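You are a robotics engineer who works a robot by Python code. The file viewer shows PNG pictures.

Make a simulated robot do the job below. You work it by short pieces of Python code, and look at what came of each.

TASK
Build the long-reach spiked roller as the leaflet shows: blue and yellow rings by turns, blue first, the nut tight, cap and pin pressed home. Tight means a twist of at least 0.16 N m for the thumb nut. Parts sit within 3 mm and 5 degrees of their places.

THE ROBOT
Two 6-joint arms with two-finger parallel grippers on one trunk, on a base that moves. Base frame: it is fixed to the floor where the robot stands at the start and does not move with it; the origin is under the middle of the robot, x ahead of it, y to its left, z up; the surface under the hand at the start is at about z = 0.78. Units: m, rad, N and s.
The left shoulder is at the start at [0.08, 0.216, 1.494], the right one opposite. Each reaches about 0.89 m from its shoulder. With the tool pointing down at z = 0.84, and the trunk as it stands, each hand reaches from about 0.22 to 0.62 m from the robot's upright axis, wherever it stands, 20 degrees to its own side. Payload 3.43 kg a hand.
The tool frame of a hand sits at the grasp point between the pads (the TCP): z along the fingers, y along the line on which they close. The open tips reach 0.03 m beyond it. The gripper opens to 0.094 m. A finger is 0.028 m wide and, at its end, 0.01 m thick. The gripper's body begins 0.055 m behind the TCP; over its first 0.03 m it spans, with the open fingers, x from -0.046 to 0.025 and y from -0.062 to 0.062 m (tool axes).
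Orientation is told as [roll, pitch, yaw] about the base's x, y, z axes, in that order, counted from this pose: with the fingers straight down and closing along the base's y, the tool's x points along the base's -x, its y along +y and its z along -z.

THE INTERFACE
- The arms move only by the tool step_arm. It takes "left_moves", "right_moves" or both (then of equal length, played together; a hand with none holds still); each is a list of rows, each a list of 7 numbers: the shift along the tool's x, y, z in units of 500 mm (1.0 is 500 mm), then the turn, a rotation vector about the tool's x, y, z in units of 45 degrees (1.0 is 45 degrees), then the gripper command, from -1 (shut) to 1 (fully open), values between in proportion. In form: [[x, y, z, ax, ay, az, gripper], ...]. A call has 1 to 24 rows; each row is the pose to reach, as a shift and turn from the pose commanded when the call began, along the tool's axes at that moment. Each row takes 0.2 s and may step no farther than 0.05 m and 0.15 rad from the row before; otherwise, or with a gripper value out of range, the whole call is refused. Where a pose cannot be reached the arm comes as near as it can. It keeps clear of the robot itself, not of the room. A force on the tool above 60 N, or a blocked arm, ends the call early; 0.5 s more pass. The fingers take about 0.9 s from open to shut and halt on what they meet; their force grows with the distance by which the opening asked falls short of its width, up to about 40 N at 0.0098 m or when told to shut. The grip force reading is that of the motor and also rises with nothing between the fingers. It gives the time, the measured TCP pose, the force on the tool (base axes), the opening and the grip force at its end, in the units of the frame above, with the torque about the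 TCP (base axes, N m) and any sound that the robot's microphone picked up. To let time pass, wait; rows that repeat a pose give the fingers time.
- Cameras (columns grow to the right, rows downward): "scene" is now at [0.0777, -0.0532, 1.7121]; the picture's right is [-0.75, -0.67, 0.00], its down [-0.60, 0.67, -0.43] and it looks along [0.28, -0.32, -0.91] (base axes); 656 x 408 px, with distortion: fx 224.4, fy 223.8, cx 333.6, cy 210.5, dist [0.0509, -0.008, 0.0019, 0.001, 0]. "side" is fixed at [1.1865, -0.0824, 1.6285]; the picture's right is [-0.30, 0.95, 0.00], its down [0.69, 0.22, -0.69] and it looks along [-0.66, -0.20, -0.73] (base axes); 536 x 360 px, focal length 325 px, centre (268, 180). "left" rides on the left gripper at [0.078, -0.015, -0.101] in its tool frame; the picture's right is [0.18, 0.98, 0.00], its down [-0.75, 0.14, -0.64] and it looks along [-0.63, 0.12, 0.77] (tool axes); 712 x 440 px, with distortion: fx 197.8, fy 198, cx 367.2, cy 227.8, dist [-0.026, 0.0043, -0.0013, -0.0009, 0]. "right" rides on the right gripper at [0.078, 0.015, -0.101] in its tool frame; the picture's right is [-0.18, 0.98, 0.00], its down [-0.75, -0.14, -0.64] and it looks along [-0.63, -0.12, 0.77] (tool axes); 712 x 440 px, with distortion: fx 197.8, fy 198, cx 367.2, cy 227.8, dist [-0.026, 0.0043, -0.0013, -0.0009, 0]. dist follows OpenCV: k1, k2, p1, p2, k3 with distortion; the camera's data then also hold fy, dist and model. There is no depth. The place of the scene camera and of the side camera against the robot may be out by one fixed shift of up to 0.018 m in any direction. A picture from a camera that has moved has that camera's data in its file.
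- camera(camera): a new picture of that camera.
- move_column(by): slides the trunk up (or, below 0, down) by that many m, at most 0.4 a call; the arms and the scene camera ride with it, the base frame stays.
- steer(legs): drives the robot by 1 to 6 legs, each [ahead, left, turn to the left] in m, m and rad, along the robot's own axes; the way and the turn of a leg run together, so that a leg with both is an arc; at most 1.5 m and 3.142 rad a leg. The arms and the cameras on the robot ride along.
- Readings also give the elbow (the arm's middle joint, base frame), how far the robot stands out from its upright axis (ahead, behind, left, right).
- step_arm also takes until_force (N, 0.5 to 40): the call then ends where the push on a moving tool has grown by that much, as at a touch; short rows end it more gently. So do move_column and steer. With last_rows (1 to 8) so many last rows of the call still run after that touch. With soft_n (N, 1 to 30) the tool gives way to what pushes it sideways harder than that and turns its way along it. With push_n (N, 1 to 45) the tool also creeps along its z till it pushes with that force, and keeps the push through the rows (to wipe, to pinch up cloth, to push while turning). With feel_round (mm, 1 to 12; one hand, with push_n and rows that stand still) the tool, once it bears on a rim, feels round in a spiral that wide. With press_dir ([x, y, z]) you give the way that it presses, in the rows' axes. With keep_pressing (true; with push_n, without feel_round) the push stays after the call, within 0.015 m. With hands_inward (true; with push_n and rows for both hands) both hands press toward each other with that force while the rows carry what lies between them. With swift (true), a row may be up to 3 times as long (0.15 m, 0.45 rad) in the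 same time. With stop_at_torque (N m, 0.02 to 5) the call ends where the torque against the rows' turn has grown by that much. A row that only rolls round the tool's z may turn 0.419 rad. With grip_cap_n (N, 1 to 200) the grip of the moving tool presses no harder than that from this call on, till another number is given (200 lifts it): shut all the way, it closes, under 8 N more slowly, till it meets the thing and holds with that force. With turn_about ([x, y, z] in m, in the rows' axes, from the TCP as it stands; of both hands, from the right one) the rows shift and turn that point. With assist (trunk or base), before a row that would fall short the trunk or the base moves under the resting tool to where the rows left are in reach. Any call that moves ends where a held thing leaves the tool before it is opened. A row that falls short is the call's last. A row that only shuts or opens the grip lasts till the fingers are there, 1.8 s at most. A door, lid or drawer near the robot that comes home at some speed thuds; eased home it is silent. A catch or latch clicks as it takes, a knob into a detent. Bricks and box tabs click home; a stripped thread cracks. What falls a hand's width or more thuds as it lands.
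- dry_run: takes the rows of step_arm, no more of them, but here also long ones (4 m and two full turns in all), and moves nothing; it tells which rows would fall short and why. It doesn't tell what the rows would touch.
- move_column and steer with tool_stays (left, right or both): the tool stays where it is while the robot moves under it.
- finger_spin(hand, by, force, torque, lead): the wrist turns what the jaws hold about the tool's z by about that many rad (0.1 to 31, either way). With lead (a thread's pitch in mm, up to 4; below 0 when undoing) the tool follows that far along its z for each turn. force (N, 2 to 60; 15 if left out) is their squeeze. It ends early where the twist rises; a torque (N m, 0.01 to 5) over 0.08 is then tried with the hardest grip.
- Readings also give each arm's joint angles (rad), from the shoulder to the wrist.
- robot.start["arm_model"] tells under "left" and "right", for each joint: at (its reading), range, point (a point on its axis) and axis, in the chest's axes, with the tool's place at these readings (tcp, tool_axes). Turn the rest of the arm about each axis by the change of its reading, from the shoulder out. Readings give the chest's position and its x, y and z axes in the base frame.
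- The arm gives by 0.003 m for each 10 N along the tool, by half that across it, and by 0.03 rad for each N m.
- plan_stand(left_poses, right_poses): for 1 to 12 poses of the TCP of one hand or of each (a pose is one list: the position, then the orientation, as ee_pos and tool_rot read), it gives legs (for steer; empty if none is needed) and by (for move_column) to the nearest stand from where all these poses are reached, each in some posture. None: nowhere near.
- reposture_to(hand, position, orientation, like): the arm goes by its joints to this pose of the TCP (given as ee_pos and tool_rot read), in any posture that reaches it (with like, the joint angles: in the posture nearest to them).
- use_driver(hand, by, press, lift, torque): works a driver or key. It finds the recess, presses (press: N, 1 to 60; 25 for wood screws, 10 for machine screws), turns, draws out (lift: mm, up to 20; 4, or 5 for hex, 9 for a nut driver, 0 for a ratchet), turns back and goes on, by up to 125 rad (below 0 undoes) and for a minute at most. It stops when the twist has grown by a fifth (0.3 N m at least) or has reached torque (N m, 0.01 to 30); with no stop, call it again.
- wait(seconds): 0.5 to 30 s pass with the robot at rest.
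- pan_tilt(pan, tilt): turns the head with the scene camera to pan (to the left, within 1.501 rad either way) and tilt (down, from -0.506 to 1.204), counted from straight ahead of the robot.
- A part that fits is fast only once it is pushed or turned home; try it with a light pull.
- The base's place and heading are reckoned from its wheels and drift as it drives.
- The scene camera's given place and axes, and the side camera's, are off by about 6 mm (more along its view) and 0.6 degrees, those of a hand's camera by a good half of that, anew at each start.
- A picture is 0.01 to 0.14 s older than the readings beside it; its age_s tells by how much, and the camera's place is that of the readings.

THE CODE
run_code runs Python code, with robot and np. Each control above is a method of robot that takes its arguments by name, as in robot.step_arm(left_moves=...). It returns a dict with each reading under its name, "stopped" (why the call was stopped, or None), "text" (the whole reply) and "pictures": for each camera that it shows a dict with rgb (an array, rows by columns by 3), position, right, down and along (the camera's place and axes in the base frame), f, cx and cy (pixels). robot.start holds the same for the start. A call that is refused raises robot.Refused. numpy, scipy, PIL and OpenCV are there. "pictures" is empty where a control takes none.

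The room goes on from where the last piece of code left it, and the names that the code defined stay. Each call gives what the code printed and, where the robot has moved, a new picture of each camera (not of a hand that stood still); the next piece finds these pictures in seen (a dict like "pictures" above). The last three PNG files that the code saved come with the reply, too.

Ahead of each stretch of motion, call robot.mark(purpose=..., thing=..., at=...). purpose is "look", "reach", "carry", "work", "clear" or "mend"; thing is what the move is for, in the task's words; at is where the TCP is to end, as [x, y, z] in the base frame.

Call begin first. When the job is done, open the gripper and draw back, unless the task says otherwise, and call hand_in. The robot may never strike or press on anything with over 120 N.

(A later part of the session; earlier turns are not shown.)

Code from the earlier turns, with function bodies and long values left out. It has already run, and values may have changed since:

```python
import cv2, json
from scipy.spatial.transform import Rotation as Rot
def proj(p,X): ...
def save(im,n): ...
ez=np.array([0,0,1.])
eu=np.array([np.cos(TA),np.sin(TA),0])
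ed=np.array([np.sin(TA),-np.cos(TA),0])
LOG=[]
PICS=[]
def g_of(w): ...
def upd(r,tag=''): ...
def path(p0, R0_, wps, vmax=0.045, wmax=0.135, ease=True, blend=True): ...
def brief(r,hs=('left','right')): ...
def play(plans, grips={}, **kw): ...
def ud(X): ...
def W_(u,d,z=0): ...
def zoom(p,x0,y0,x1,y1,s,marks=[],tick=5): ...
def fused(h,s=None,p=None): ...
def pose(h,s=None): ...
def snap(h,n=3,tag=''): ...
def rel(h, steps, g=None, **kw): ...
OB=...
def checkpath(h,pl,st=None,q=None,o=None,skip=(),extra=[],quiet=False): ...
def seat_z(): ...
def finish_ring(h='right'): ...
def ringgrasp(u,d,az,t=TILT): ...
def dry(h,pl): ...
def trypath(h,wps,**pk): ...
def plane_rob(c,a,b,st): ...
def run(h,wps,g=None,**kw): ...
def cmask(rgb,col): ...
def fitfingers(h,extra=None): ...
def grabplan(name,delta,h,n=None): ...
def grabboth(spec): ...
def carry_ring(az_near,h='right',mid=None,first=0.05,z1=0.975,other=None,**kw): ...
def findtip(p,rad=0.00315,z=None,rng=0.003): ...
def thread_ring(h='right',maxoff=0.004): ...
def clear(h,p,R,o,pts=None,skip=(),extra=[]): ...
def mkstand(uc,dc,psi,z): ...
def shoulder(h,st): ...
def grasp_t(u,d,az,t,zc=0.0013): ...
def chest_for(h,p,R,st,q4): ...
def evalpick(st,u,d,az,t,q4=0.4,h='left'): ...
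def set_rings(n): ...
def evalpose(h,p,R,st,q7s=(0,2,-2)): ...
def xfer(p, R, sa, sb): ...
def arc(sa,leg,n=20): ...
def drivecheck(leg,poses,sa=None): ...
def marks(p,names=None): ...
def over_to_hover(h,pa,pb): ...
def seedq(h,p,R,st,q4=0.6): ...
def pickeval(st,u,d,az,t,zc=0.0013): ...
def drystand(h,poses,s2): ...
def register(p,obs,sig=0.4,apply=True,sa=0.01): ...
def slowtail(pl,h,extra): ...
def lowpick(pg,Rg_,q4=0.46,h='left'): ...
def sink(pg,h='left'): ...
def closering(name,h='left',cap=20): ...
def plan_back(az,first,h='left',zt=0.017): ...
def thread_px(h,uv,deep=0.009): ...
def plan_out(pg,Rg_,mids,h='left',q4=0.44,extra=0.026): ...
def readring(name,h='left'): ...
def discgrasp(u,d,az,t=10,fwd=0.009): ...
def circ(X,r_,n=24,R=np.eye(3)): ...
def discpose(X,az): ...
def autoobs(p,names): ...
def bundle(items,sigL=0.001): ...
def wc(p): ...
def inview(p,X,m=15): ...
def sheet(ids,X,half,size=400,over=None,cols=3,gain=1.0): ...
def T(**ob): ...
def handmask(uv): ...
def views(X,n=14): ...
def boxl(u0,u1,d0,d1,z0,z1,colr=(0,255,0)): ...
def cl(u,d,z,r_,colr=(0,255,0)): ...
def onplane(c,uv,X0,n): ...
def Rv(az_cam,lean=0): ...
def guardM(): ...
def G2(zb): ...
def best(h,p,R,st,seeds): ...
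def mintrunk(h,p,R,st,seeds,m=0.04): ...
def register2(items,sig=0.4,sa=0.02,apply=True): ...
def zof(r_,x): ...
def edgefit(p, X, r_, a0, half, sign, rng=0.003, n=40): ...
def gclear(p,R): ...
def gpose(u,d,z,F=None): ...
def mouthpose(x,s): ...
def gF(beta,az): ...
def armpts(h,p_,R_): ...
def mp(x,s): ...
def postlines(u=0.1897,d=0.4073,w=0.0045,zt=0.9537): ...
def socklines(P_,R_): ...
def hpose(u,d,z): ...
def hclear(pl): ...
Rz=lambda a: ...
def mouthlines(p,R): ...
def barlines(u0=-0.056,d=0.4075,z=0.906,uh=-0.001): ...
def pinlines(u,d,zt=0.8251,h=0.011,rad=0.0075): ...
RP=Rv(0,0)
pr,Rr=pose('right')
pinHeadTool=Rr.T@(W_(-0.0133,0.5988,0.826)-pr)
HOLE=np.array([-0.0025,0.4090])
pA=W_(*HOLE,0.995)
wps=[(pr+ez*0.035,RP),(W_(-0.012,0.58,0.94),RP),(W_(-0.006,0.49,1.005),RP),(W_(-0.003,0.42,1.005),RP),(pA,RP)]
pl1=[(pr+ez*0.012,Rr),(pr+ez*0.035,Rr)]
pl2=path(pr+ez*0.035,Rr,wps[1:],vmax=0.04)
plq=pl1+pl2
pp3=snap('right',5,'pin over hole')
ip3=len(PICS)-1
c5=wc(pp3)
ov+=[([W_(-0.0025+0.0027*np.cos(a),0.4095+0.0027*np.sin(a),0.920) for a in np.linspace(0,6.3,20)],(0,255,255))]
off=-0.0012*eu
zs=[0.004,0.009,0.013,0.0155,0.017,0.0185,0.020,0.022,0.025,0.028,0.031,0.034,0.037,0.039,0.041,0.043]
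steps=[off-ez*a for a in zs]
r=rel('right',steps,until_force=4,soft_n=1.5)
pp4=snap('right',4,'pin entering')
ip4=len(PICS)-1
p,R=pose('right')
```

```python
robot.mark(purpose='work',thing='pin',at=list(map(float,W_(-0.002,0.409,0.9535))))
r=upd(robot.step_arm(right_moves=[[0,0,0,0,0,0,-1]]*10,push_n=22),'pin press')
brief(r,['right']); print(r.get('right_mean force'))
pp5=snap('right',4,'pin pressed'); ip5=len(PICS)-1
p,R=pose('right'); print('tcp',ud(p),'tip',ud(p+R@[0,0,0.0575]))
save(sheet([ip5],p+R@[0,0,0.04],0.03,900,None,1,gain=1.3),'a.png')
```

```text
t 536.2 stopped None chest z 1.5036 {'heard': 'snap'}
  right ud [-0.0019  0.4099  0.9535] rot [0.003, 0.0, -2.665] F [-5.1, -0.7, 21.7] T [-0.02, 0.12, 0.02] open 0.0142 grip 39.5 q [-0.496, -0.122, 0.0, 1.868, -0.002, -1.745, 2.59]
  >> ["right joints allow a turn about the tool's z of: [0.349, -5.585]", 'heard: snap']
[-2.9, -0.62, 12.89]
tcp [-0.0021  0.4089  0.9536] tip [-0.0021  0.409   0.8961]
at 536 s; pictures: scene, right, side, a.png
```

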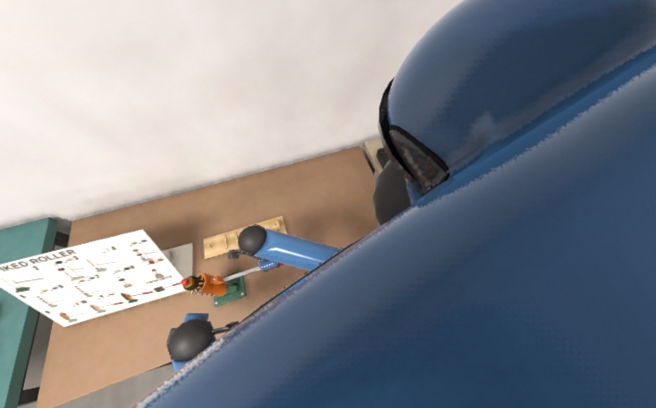

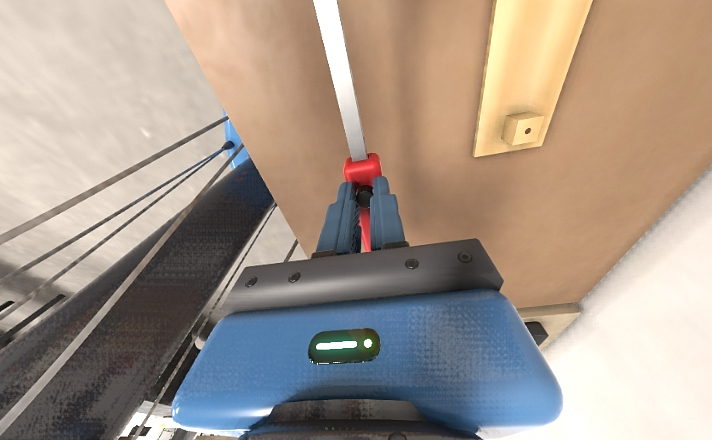

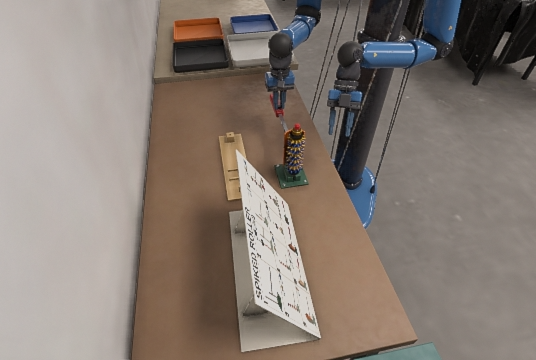

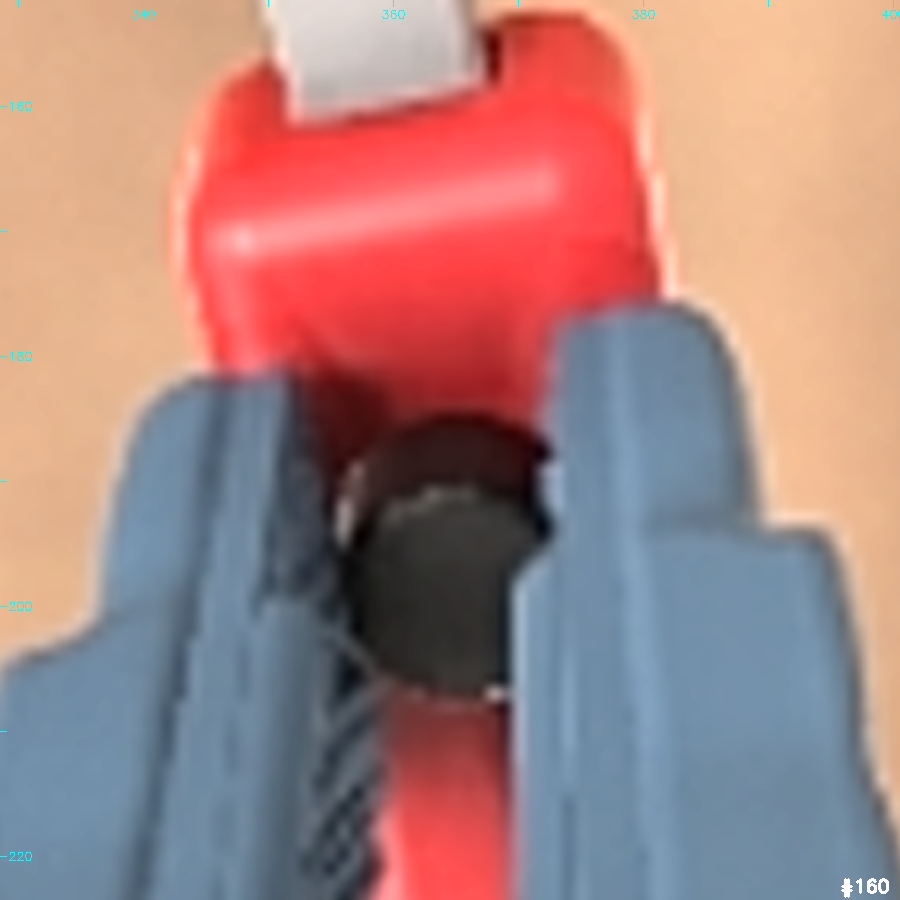

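```python
steps=[ez*a for a in (0.003,0.005,0.0065,0.0075,0.0085,0.0095,0.0105,0.0115,0.0125,0.0135,0.0145)]
r=rel('right',steps,until_force=26)
brief(r,['right']); print(r.get('right_mean force'))
pp6=snap('right',4,'pin pull'); ip6=len(PICS)-1
p,R=pose('right'); print('tcp',ud(p))
```

```text
t 538.6 stopped None chest z 1.5038 {}
  right ud [-0.0012  0.4089  0.957 ] rot [-0.002, -0.002, -2.666] F [0.3, 1.2, -8.6] T [0.01, -0.02, -0.01] open 0.0142 grip 39.9 q [-0.494, -0.124, 0.0, 1.883, 0.002, -1.761, 2.59]
  >> ["right joints allow a turn about the tool's z of: [0.349, -5.585]"]
None
tcp [-0.0012  0.4087  0.9573]
at 539 s; pictures: scene, right, side
```

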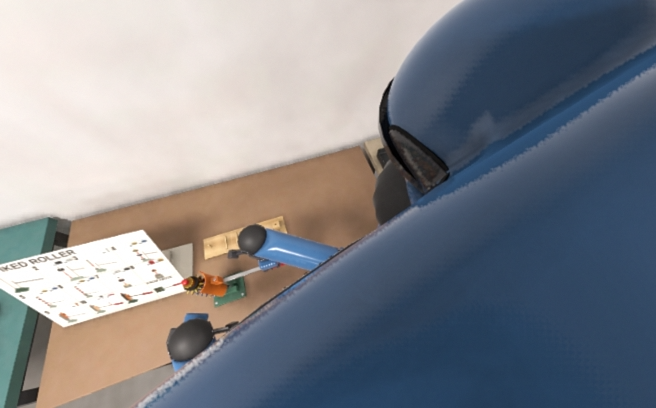

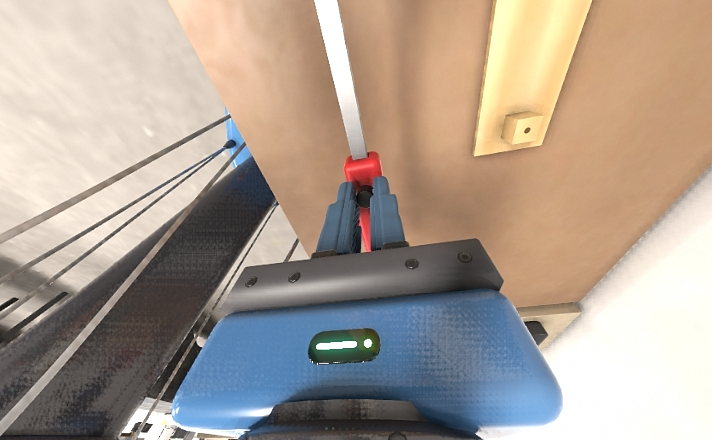

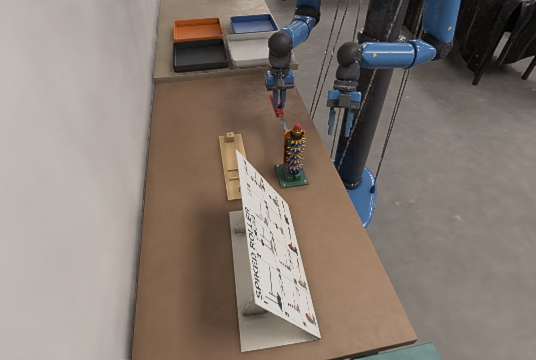

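```python
a=zoom(pp5,338,145,392,215,10); b=zoom(pp6,338,145,392,215,10)
save(np.clip(np.hstack([a,b])*1.3,0,255).astype(np.uint8),'a.png')
def shift(pa,pb,x0,y0,x1,y1):
    A=cv2.cvtColor(pa['rgb'].astype(np.uint8),cv2.COLOR_RGB2GRAY).astype(np.float32); B=cv2.cvtColor(pb['rgb'].astype(np.uint8),cv2.COLOR_RGB2GRAY).astype(np.float32)
    Tm=A[y0:y1,x0:x1]; M=np.array([[1,0,x0],[0,1,y0]],np.float32)
    cc_,M=cv2.findTransformECC(Tm,B,M,cv2.MOTION_TRANSLATION,(3,200,1e-6),None,1)
    return round(cc_,3),(M[:,2]-[x0,y0]).round(2)
for nm,box in [('handle',(340,150,386,174)),('head',(357,182,371,196)),('finger',(372,173,396,200)),('block',(500,108,548,148))]:
    print(nm,shift(pp5,pp6,*box),shift(pp4,pp5,*box) if nm in('head','finger') else '')
p5,R5=fused('right',pp5['st'],pp5); p6,R6=fused('right',pp6['st'],pp6); print(ud(p5),ud(p6),Rot.from_matrix(R6@R5.T).as_rotvec())
for nm,X in [('mouth',W_(0.0225,0.409,0.9125)),('block',W_(-0.013,0.599,0.816))]:
    print(nm,proj(wc(pp5),X),proj(wc(pp6),X), 'per mm z', (proj(wc(pp5),X-ez*0.001)-proj(wc(pp5),X)))
```

```text
handle (0.976, array([-0.08, -1.56])) 
head (0.929, array([-0.04,  0.09])) (0.544, array([ 0.6 , -0.48]))
finger (0.998, array([-0.02, -0.03])) (0.983, array([-0.02,  0.03]))
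block (0.978, array([-0.47, -0.61])) 
[-0.0021  0.4089  0.9536] [-0.0012  0.4087  0.9573] [ 0.0039  0.004  -0.0008]
mouth [[359.7758 159.5137]] [[360.6422 158.7261]] per mm z [[ 0.0381 -0.4842]]
block [[528.3811 130.5876]] [[527.6109 130.3143]] per mm z [[-0.5369 -0.223 ]]
at 539 s; pictures: a.png
```

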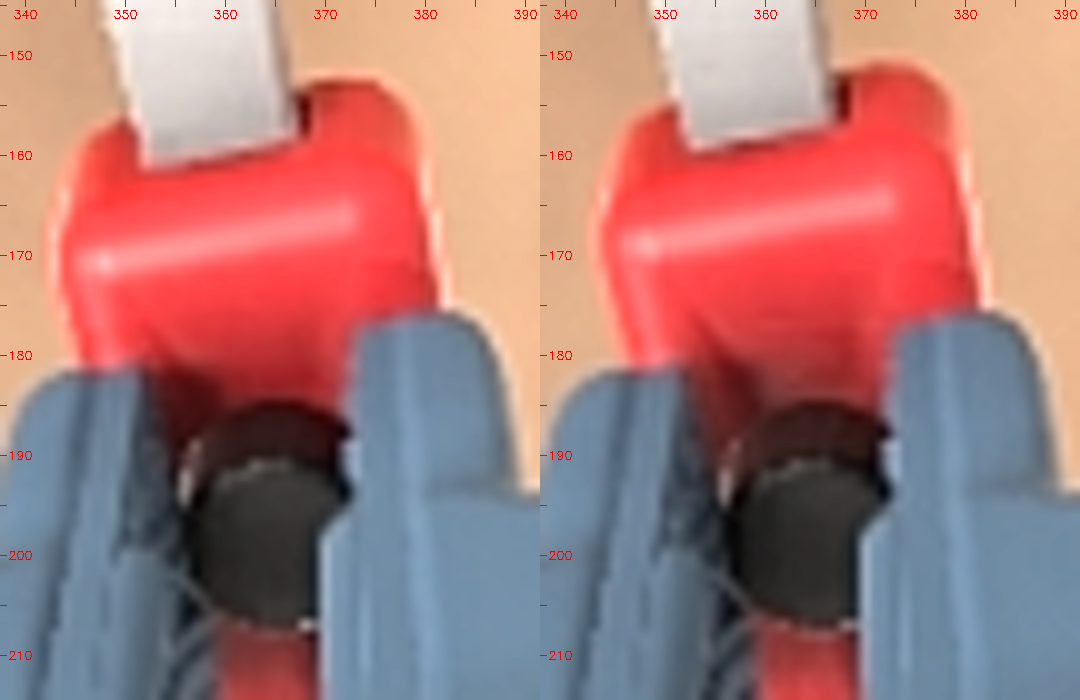

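```python
robot.mark(purpose='mend',thing='pin',at=list(map(float,W_(-0.002,0.409,0.981))))
steps=[ez*a for a in (0.003,0.007,0.011,0.015,0.019,0.0215)]
r=rel('right',steps,soft_n=2)
brief(r,['right'])
pp7=snap('right',4,'pin lifted'); ip7=len(PICS)-1
p,R=pose('right'); print('tcp',ud(p),'tip',ud(p+R@[0,0,0.0575]))
ov=[([p+R@[rad*np.cos(a),rad*np.sin(a),z] for a in np.linspace(0,6.3,25)],(0,255,0)) for rad,z in ((0.0075,0.0245),(0.0022,0.058))]
save(sheet([ip3,ip7],p+R@[0,0,0.05],0.025,700,None,2,gain=1.0),'a.png')
print('mouth px',proj(wc(pp7),W_(0.0225,0.409,0.9125)))
save(zoom(pp7,340,140,390,210,13),'b.png')
```

```text
t 540.2 stopped None chest z 1.503 {'heard': 'pop'}
  right ud [-0.0013  0.4094  0.98  ] rot [0.0, -0.002, -2.666] F [-0.6, 0.0, -0.2] T [-0.02, 0.03, 0.02] open 0.0142 grip 39.4 q [-0.494, -0.113, 0.0, 1.946, 0.0, -1.834, 2.59]
  >> ["right joints allow a turn about the tool's z of: [0.349, -5.585]", 'heard: pop']
tcp [-0.001   0.41    0.9806] tip [-0.0011  0.4099  0.9231]
mouth px [[359.9554 149.326 ]]
at 540 s; pictures: scene, right, side, a.png, b.png
```

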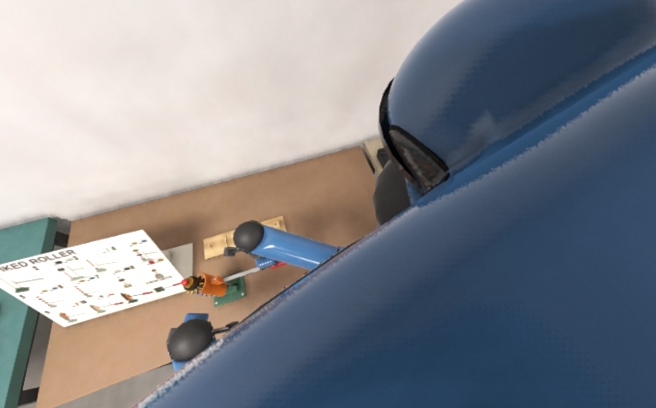

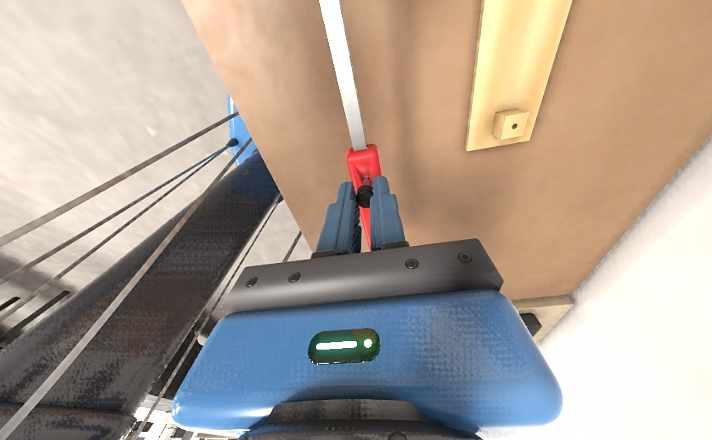

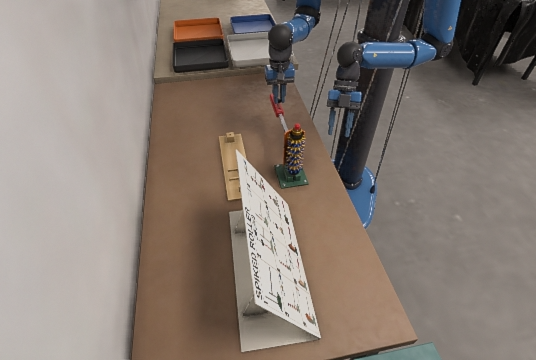

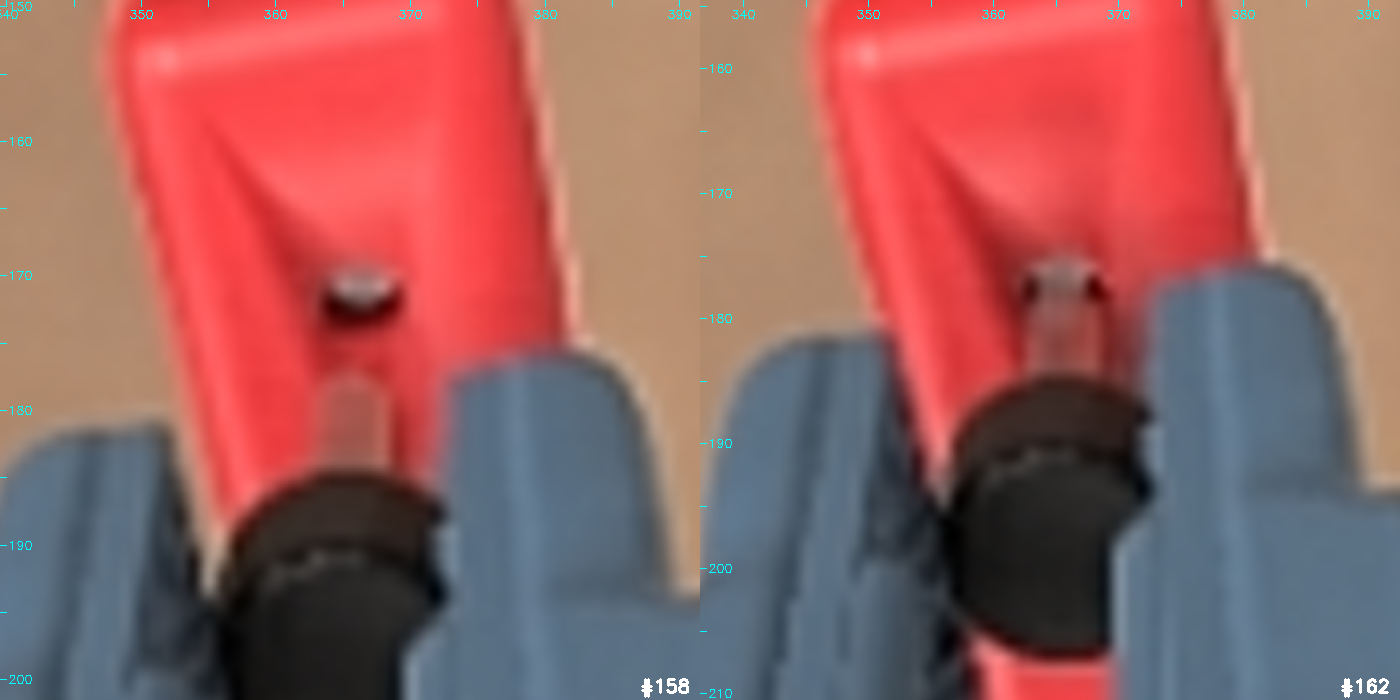

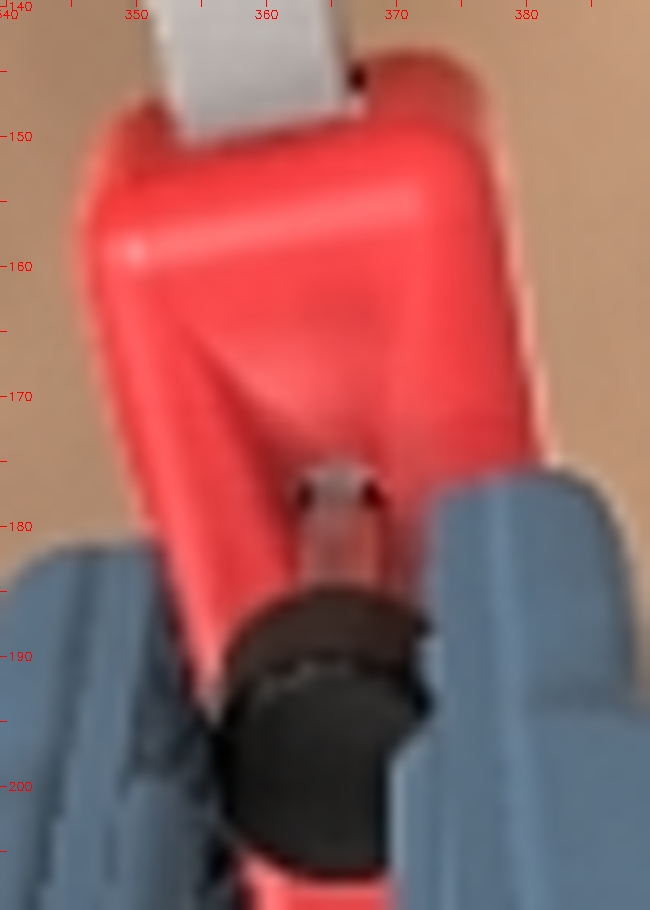

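```python
robot.mark(purpose='mend',thing='pin',at=list(map(float,W_(-0.002,0.409,0.9535))))
off=-0.0005*eu-0.0003*ed
r=rel('right',[off-ez*a for a in (0.0015,0.003,0.005,0.008,0.0115)],until_force=5,soft_n=1.5)
brief(r,['right']); p,R=pose('right'); tipz=ud(p+R@[0,0,0.0575])[2]; print(tipz)
if tipz<0.915:
    r=upd(robot.step_arm(right_moves=[[0,0,0,0,0,0,-1]]*11,push_n=24),'pin press 2')
    brief(r,['right']); print(r.get('right_mean force'))
pp8=snap('right',4,'pin pressed 2'); ip8=len(PICS)-1
p,R=pose('right'); print('tcp',ud(p))
for nm,box in [('handle',(340,150,386,174)),('head',(357,182,371,196))]: print(nm,shift(pp5,pp8,*box))
```

```text
t 541.5 stopped None chest z 1.5031 {}
  right ud [-0.0015  0.4087  0.9709] rot [-0.002, -0.001, -2.667] F [0.1, -1.0, 2.1] T [-0.03, -0.03, 0.04] open 0.0142 grip 40.0 q [-0.496, -0.12, 0.0, 1.92, 0.0, -1.801, 2.59]
  >> ["right joints allow a turn about the tool's z of: [0.349, -5.585]"]
0.9131787641754208
t 543.9 stopped None chest z 1.503 {'heard': 'snap'}
  right ud [-0.0017  0.4076  0.954 ] rot [0.003, 0.0, -2.666] F [-3.7, -1.3, 22.8] T [-0.01, 0.14, 0.01] open 0.0142 grip 40.4 q [-0.496, -0.122, 0.0, 1.866, -0.002, -1.744, 2.59]
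  >> ["right joints allow a turn about the tool's z of: [0.349, -5.585]", 'heard: snap']
[-1.94, -0.95, 13.81]
tcp [-0.0014  0.4078  0.9531]
handle (0.99, array([0.01, 0.3 ]))
head (0.954, array([-0.09,  0.46]))
at 544 s; pictures: scene, right, side
```

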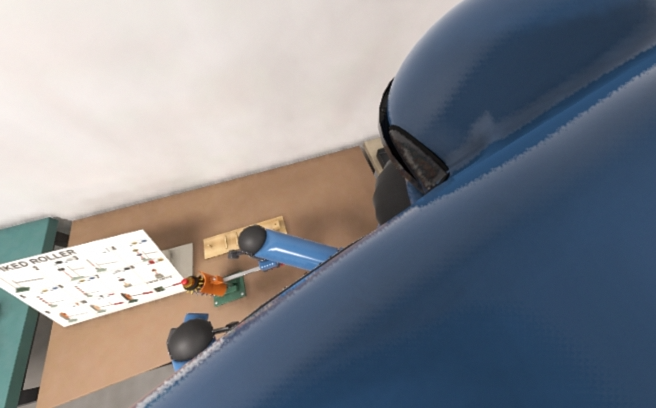

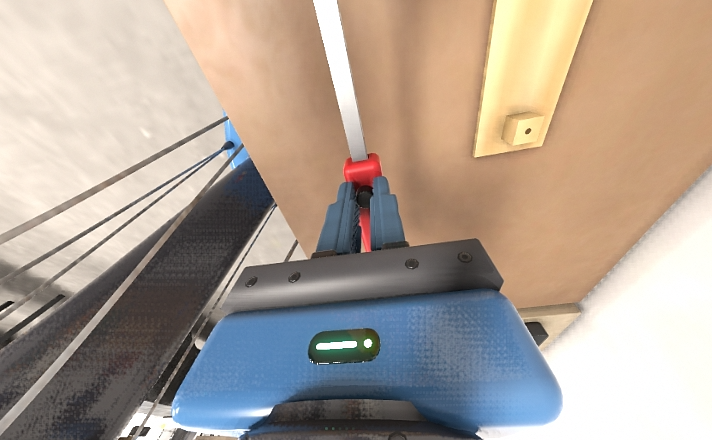

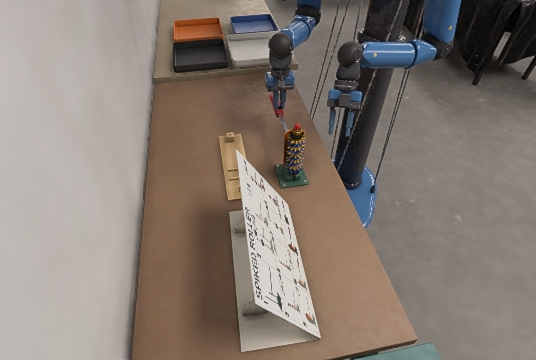

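```python
robot.mark(purpose='work',thing='pin',at=list(map(float,W_(-0.002,0.409,0.954))))
steps=[ez*a for a in (0.003,0.0055,0.007,0.008,0.0087,0.0093,0.0098)]
r=rel('right',steps,until_force=3)
brief(r,['right'])
pp9=snap('right',4,'pin pull 2'); ip9=len(PICS)-1
p,R=pose('right'); print('tcp',ud(p))
for nm,box in [('handle',(340,150,386,174)),('head',(357,182,371,196))]: print(nm,shift(pp8,pp9,*box))
```

```text
t 545.5 stopped None chest z 1.5037 {}
  right ud [-0.0017  0.4078  0.954 ] rot [-0.001, 0.0, -2.666] F [-0.5, 0.2, -0.6] T [-0.03, -0.04, -0.01] open 0.0142 grip 39.7 q [-0.496, -0.126, 0.0, 1.871, 0.0, -1.747, 2.59]
  >> ["right joints allow a turn about the tool's z of: [0.349, -5.585]"]
tcp [-0.002   0.4088  0.9539]
handle (0.995, array([ 0.01, -0.08]))
head (0.995, array([0.04, 0.05]))
at 546 s; pictures: scene, side
```

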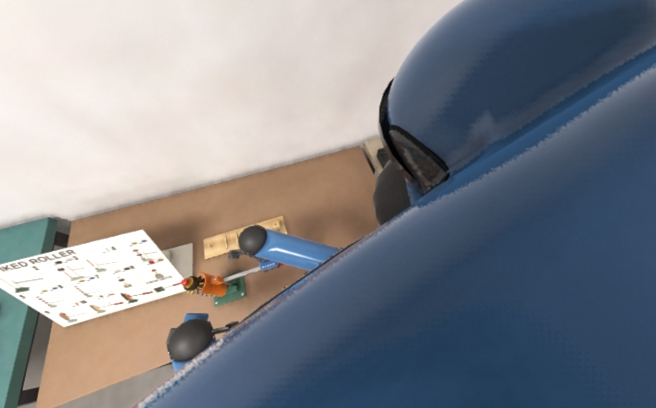

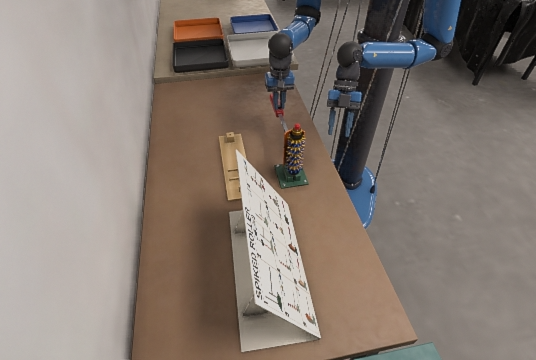

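```python
r=rel('right',[ez*0.0006,ez*0.0011],until_force=3)
brief(r,['right'])
pp10=snap('right',4,'pin pull 3'); ip10=len(PICS)-1
p,R=pose('right'); print('tcp',ud(p))
for nm,box in [('handle',(340,150,386,174)),('head',(357,182,371,196))]: print(nm,shift(pp8,pp10,*box))
```

```text
t 546.5 stopped stopped in row 2 (right hand): the force on the tool changed by as much as was asked; the commanded pose now lies on the row's line, as far along as the tool got chest z 1.5037 {}
  right ud [-0.0016  0.4078  0.954 ] rot [-0.003, -0.002, -2.666] F [-0.8, 0.4, -0.6] T [-0.01, -0.01, 0.01] open 0.0142 grip 40.2 q [-0.496, -0.124, 0.0, 1.871, 0.002, -1.747, 2.59]
  >> ["right joints allow a turn about the tool's z of: [0.349, -5.585]", "stopped in row 2 (right hand): the force on the tool changed by as much as was asked; the commanded pose now lies on the row's line, as far along as the tool got"]
tcp [-0.0018  0.4088  0.9541]
handle (0.995, array([ 0.09, -0.12]))
head (0.994, array([0.06, 0.04]))
at 546 s; pictures: scene, side
```

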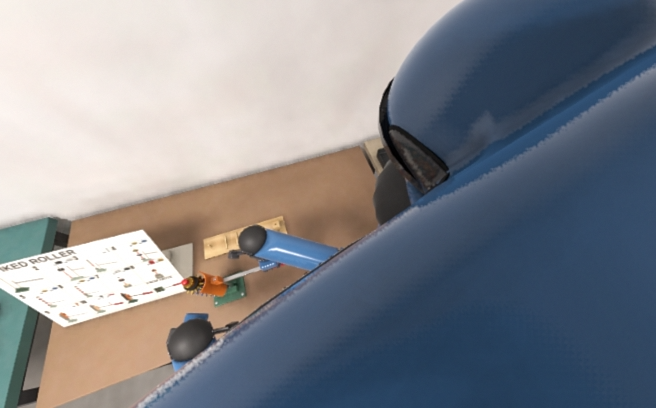

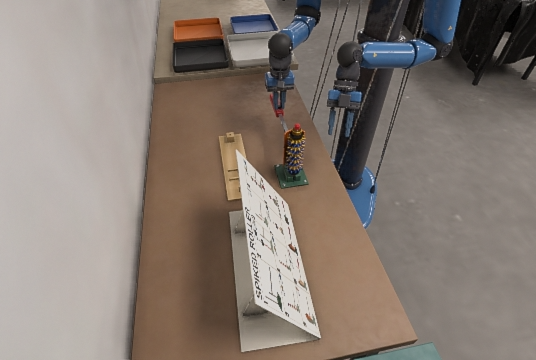

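```python
pr,Rr=pose('right'); pF=W_(-0.05,0.52,1.0)
plz=path(pr,Rr,[(pr+ez*0.035,Rr),(pF,Rr)],vmax=0.035); checkpath('right',plz,o=0.04); print(dry('right',plz))
robot.mark(purpose='clear',thing='pin',at=list(map(float,pF)))
r=play({'right':[(pr,Rr)]+plz},{'right':g_of(0.045)})
brief(r)
pz=snap('right',5,'final R'); iz=len(PICS)-1
pzl=snap('left',5,'final L'); izl=len(PICS)-1
save(sheet([iz],W_(-0.002,0.409,0.92),0.04,900,pinlines(-0.002,0.409,0.9295,0.009,0.0075),1,gain=1.2),'a.png')
save(sheet([iz],W_(-0.002,0.409,0.92),0.025,900,None,1,gain=1.3),'b.png')
save(cv2.rotate(cv2.resize(np.ascontiguousarray(pzl['rgb'][0:270,100:340]),None,fx=4,fy=4,interpolation=cv2.INTER_CUBIC),cv2.ROTATE_180),'c.png')
```

```text
right rows 6 err 0.0000 dq 0.10 margin [1.37 1.03 0.59 2.86 0.11 0.41] end q [-0.14 -0.    0.    1.89  0.   -1.89  2.24] 
   near: {'bar': (0.036, 'tip'), 'handle': (0.024, 'tip')}
every row is in reach
t 548.9 stopped None chest z 1.5037 {}
  left ud [0.2401 0.2692 0.999 ] rot [-0.002, -0.525, 0.128] F [0.7, -0.2, 0.3] T [-0.01, 0.03, 0.01] open 0.0402 grip 0.1 q [-0.346, -0.415, 0.0, 2.164, -0.445, -1.473, 1.023]
  right ud [-0.051   0.5209  0.9974] rot [-0.003, 0.0, -2.665] F [-0.5, 0.8, -0.2] T [-0.01, 0.01, 0.03] open 0.0453 grip 0.1 q [-0.143, -0.003, 0.0, 1.883, 0.002, -1.883, 2.238]
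  >> ["right joints allow a turn about the tool's z of: [0.698, -5.236]"]
at 549 s; pictures: scene, right, side, a.png, b.png, c.png
```

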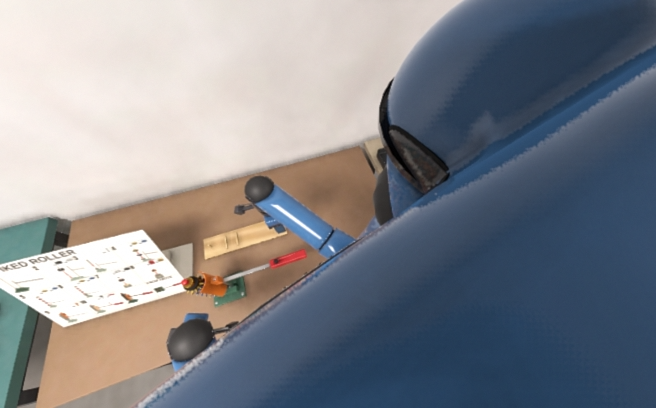

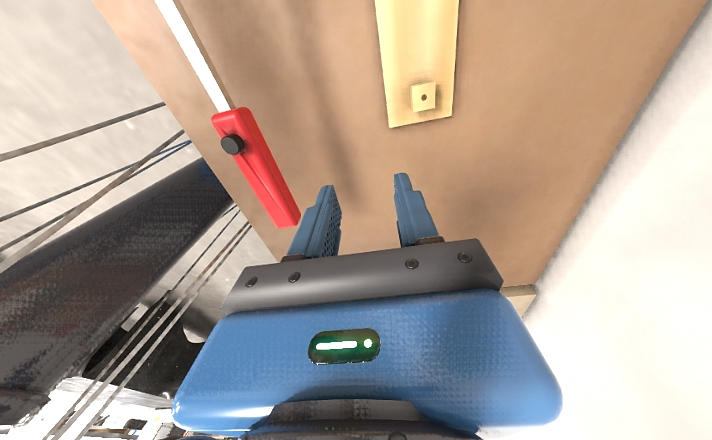

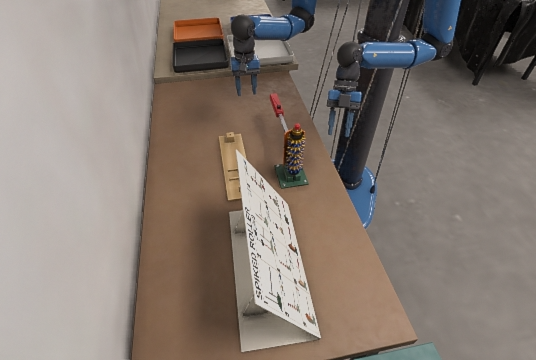

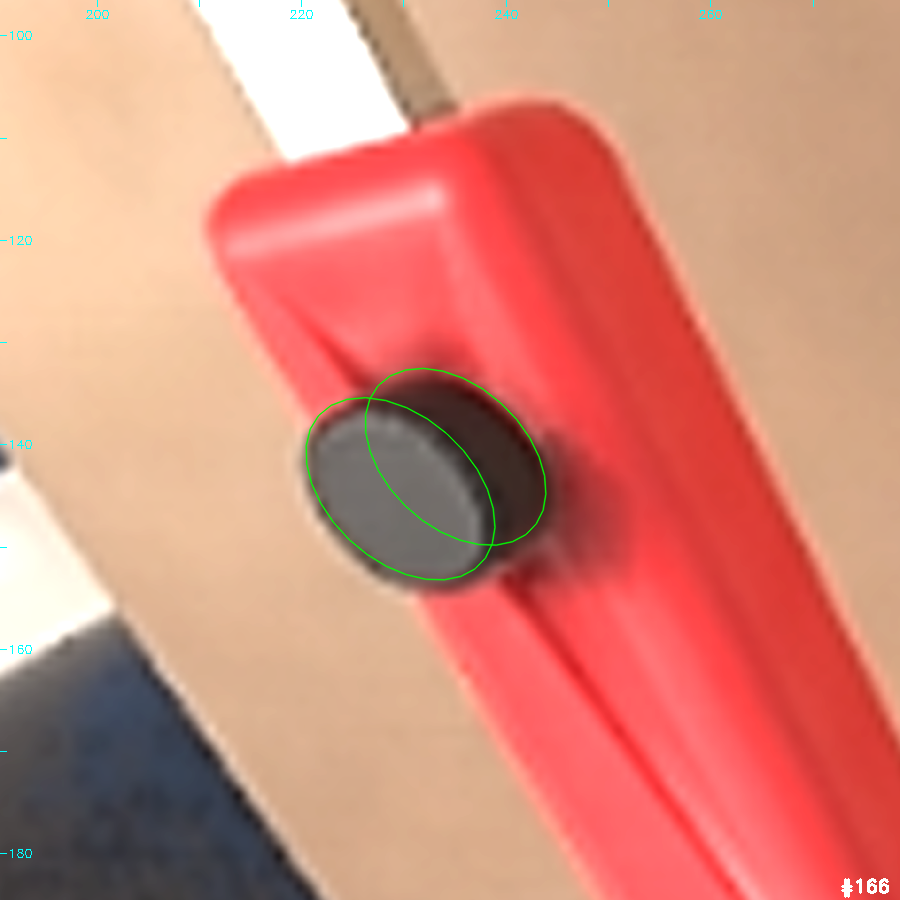

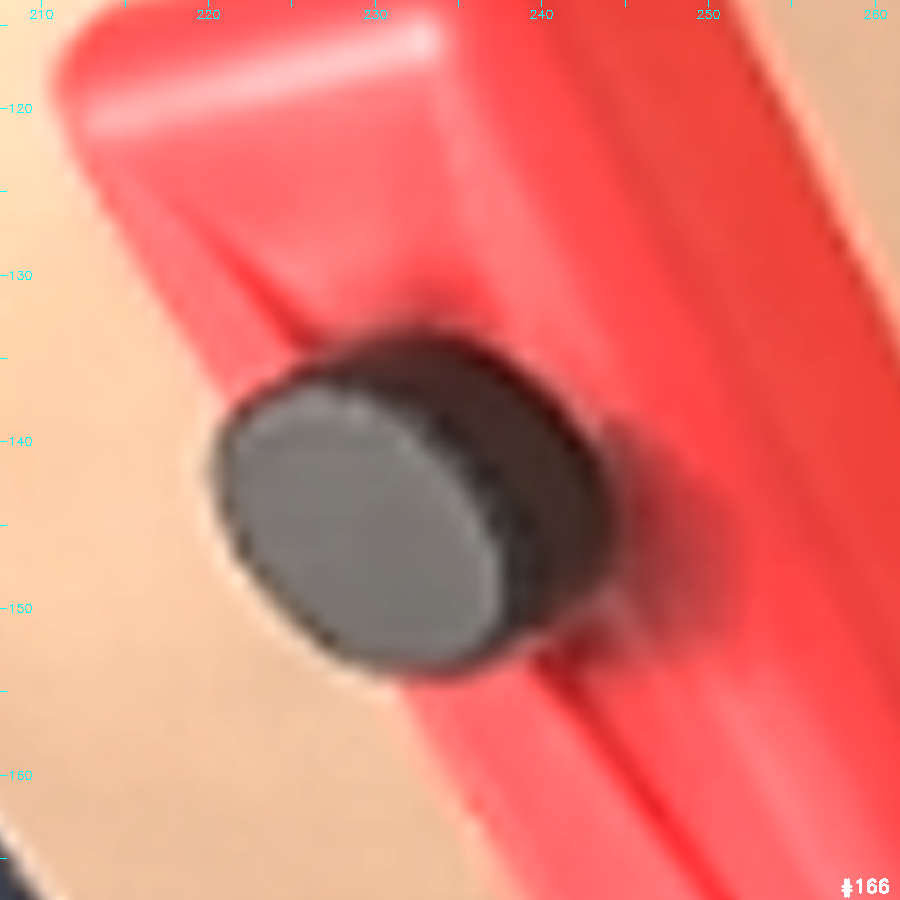

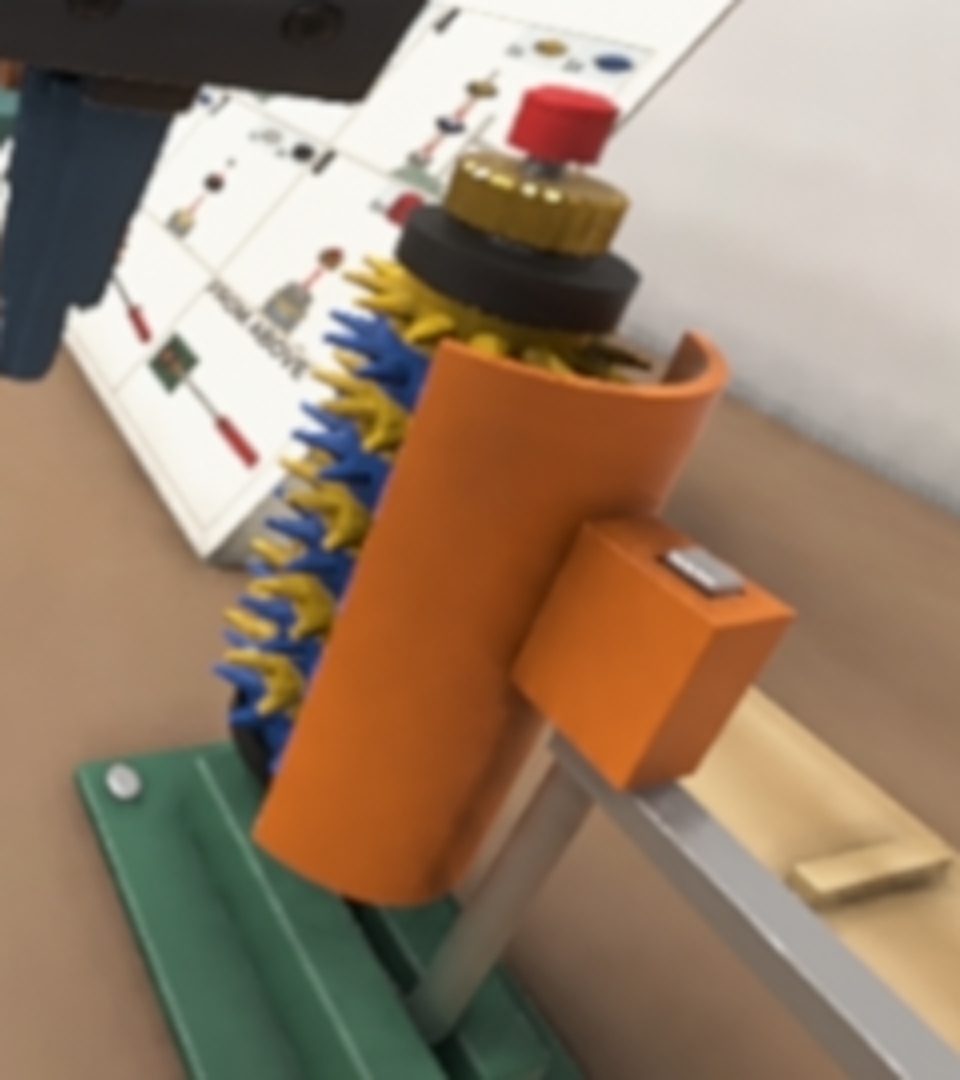

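```python
idx=[i for i,(t,r_) in enumerate(LOG) if r_.get('heard')]
print([(LOG[i][1]['time'],LOG[i][1]['heard']) for i in idx])
k=[i for i in idx if LOG[i][1]['heard']=='snap'][0]
for t,r_ in LOG[k-2:k+6]:
    print(t,r_['time'],r_.get('heard'),'| R',r_['right_ee_pos'][2],r_['right_wrist_force'],r_['right_opening'],'| L',r_['left_ee_pos'][2],r_['left_wrist_force'],r_['left_opening'])
print([(i,p_['tag'],p_['hand']) for i,p_ in enumerate(PICS) if 122<i<146])
ov=[]
for z,rad in ((1.0217,0.009),(1.0107,0.009)): ov+=[([W_(0.2416+rad*np.cos(a),0.4073+rad*np.sin(a),z) for a in np.linspace(0,6.3,30)],(0,255,0))]
ov+=postlines()
save(sheet([izl],W_(0.2416,0.4073,1.005),0.03,900,ov,1),'a.png')
```

```text
[(29.4, 'thud'), (108.9, 'thud'), (483.3, 'snap'), (536.2, 'snap'), (540.2, 'pop'), (543.9, 'snap')]
play 479.0 None | R 1.0585 [0.6, -0.4, 0.2] 0.0144 | L 1.0137 [-0.2, 0.5, -0.8] 0.0172
rel 481.9 None | R 1.0437 [-1.2, -1.0, 2.9] 0.0144 | L 1.0136 [0.3, -0.1, -0.8] 0.0172
rel 483.3 snap | R 1.0418 [-3.6, -4.1, 25.3] 0.0144 | L 1.0151 [-0.3, 0.5, -0.4] 0.0172
rel 484.0 None | R 1.0418 [-2.8, -0.5, 12.5] 0.0144 | L 1.0154 [0.1, -0.2, 0.1] 0.0172
rel 484.9 None | R 1.0418 [-2.0, -2.8, 4.4] 0.0144 | L 1.0147 [-0.3, 0.6, -0.3] 0.0172
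rel 485.8 None | R 1.0418 [-0.3, -1.8, -0.5] 0.0144 | L 1.0134 [0.5, -0.3, 0.8] 0.0172
rel 486.5 None | R 1.0418 [-1.0, -2.9, -6.5] 0.0144 | L 1.0131 [0.5, 0.1, 0.3] 0.0172
rel 488.4 None | R 1.0417 [0.9, -0.3, 0.4] 0.0494 | L 1.0132 [0.4, 0.2, 0.0] 0.0172
[(123, 'wB seated side', 'left'), (124, 'wB released', 'right'), (125, 'nut hover', 'right'), (126, 'nut grip', 'right'), (127, 'nut over', 'right'), (128, 'nut on', 'right'), (129, 'nut on2', 'right'), (130, 'nut side', 'left'), (131, 'nut spun', 'right'), (132, 'nut spun', 'right'), (133, 'cap hover', 'right'), (134, 'guard hover', 'left'), (135, 'cap low', 'right'), (136, 'guard low', 'left'), (137, 'cap grip', 'right'), (138, 'guard grip', 'left'), (139, 'cap over', 'right'), (140, 'cap side', 'left'), (141, 'cap on', 'right'), (142, 'cap pressed', 'right'), (143, 'cap released', 'right'), (144, 'guard high', 'left'), (145, 'handle wait', 'right')]
at 549 s; pictures: a.png
```

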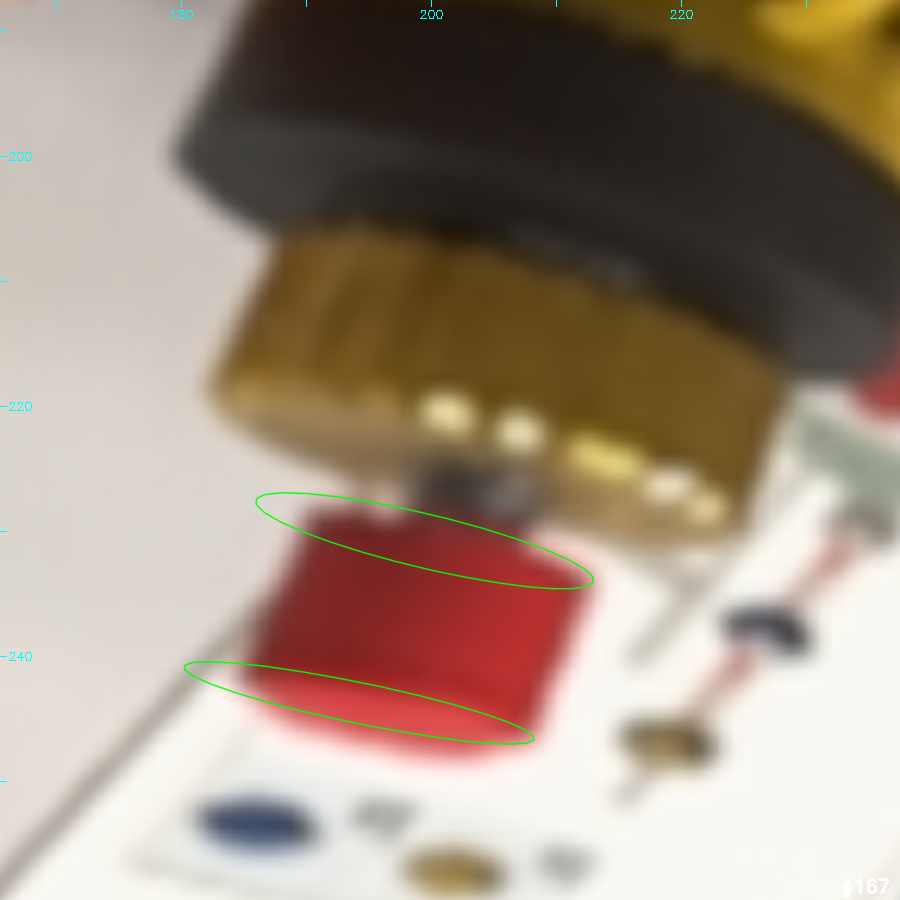

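Request:
hand_in()

```text
Handed in.
```

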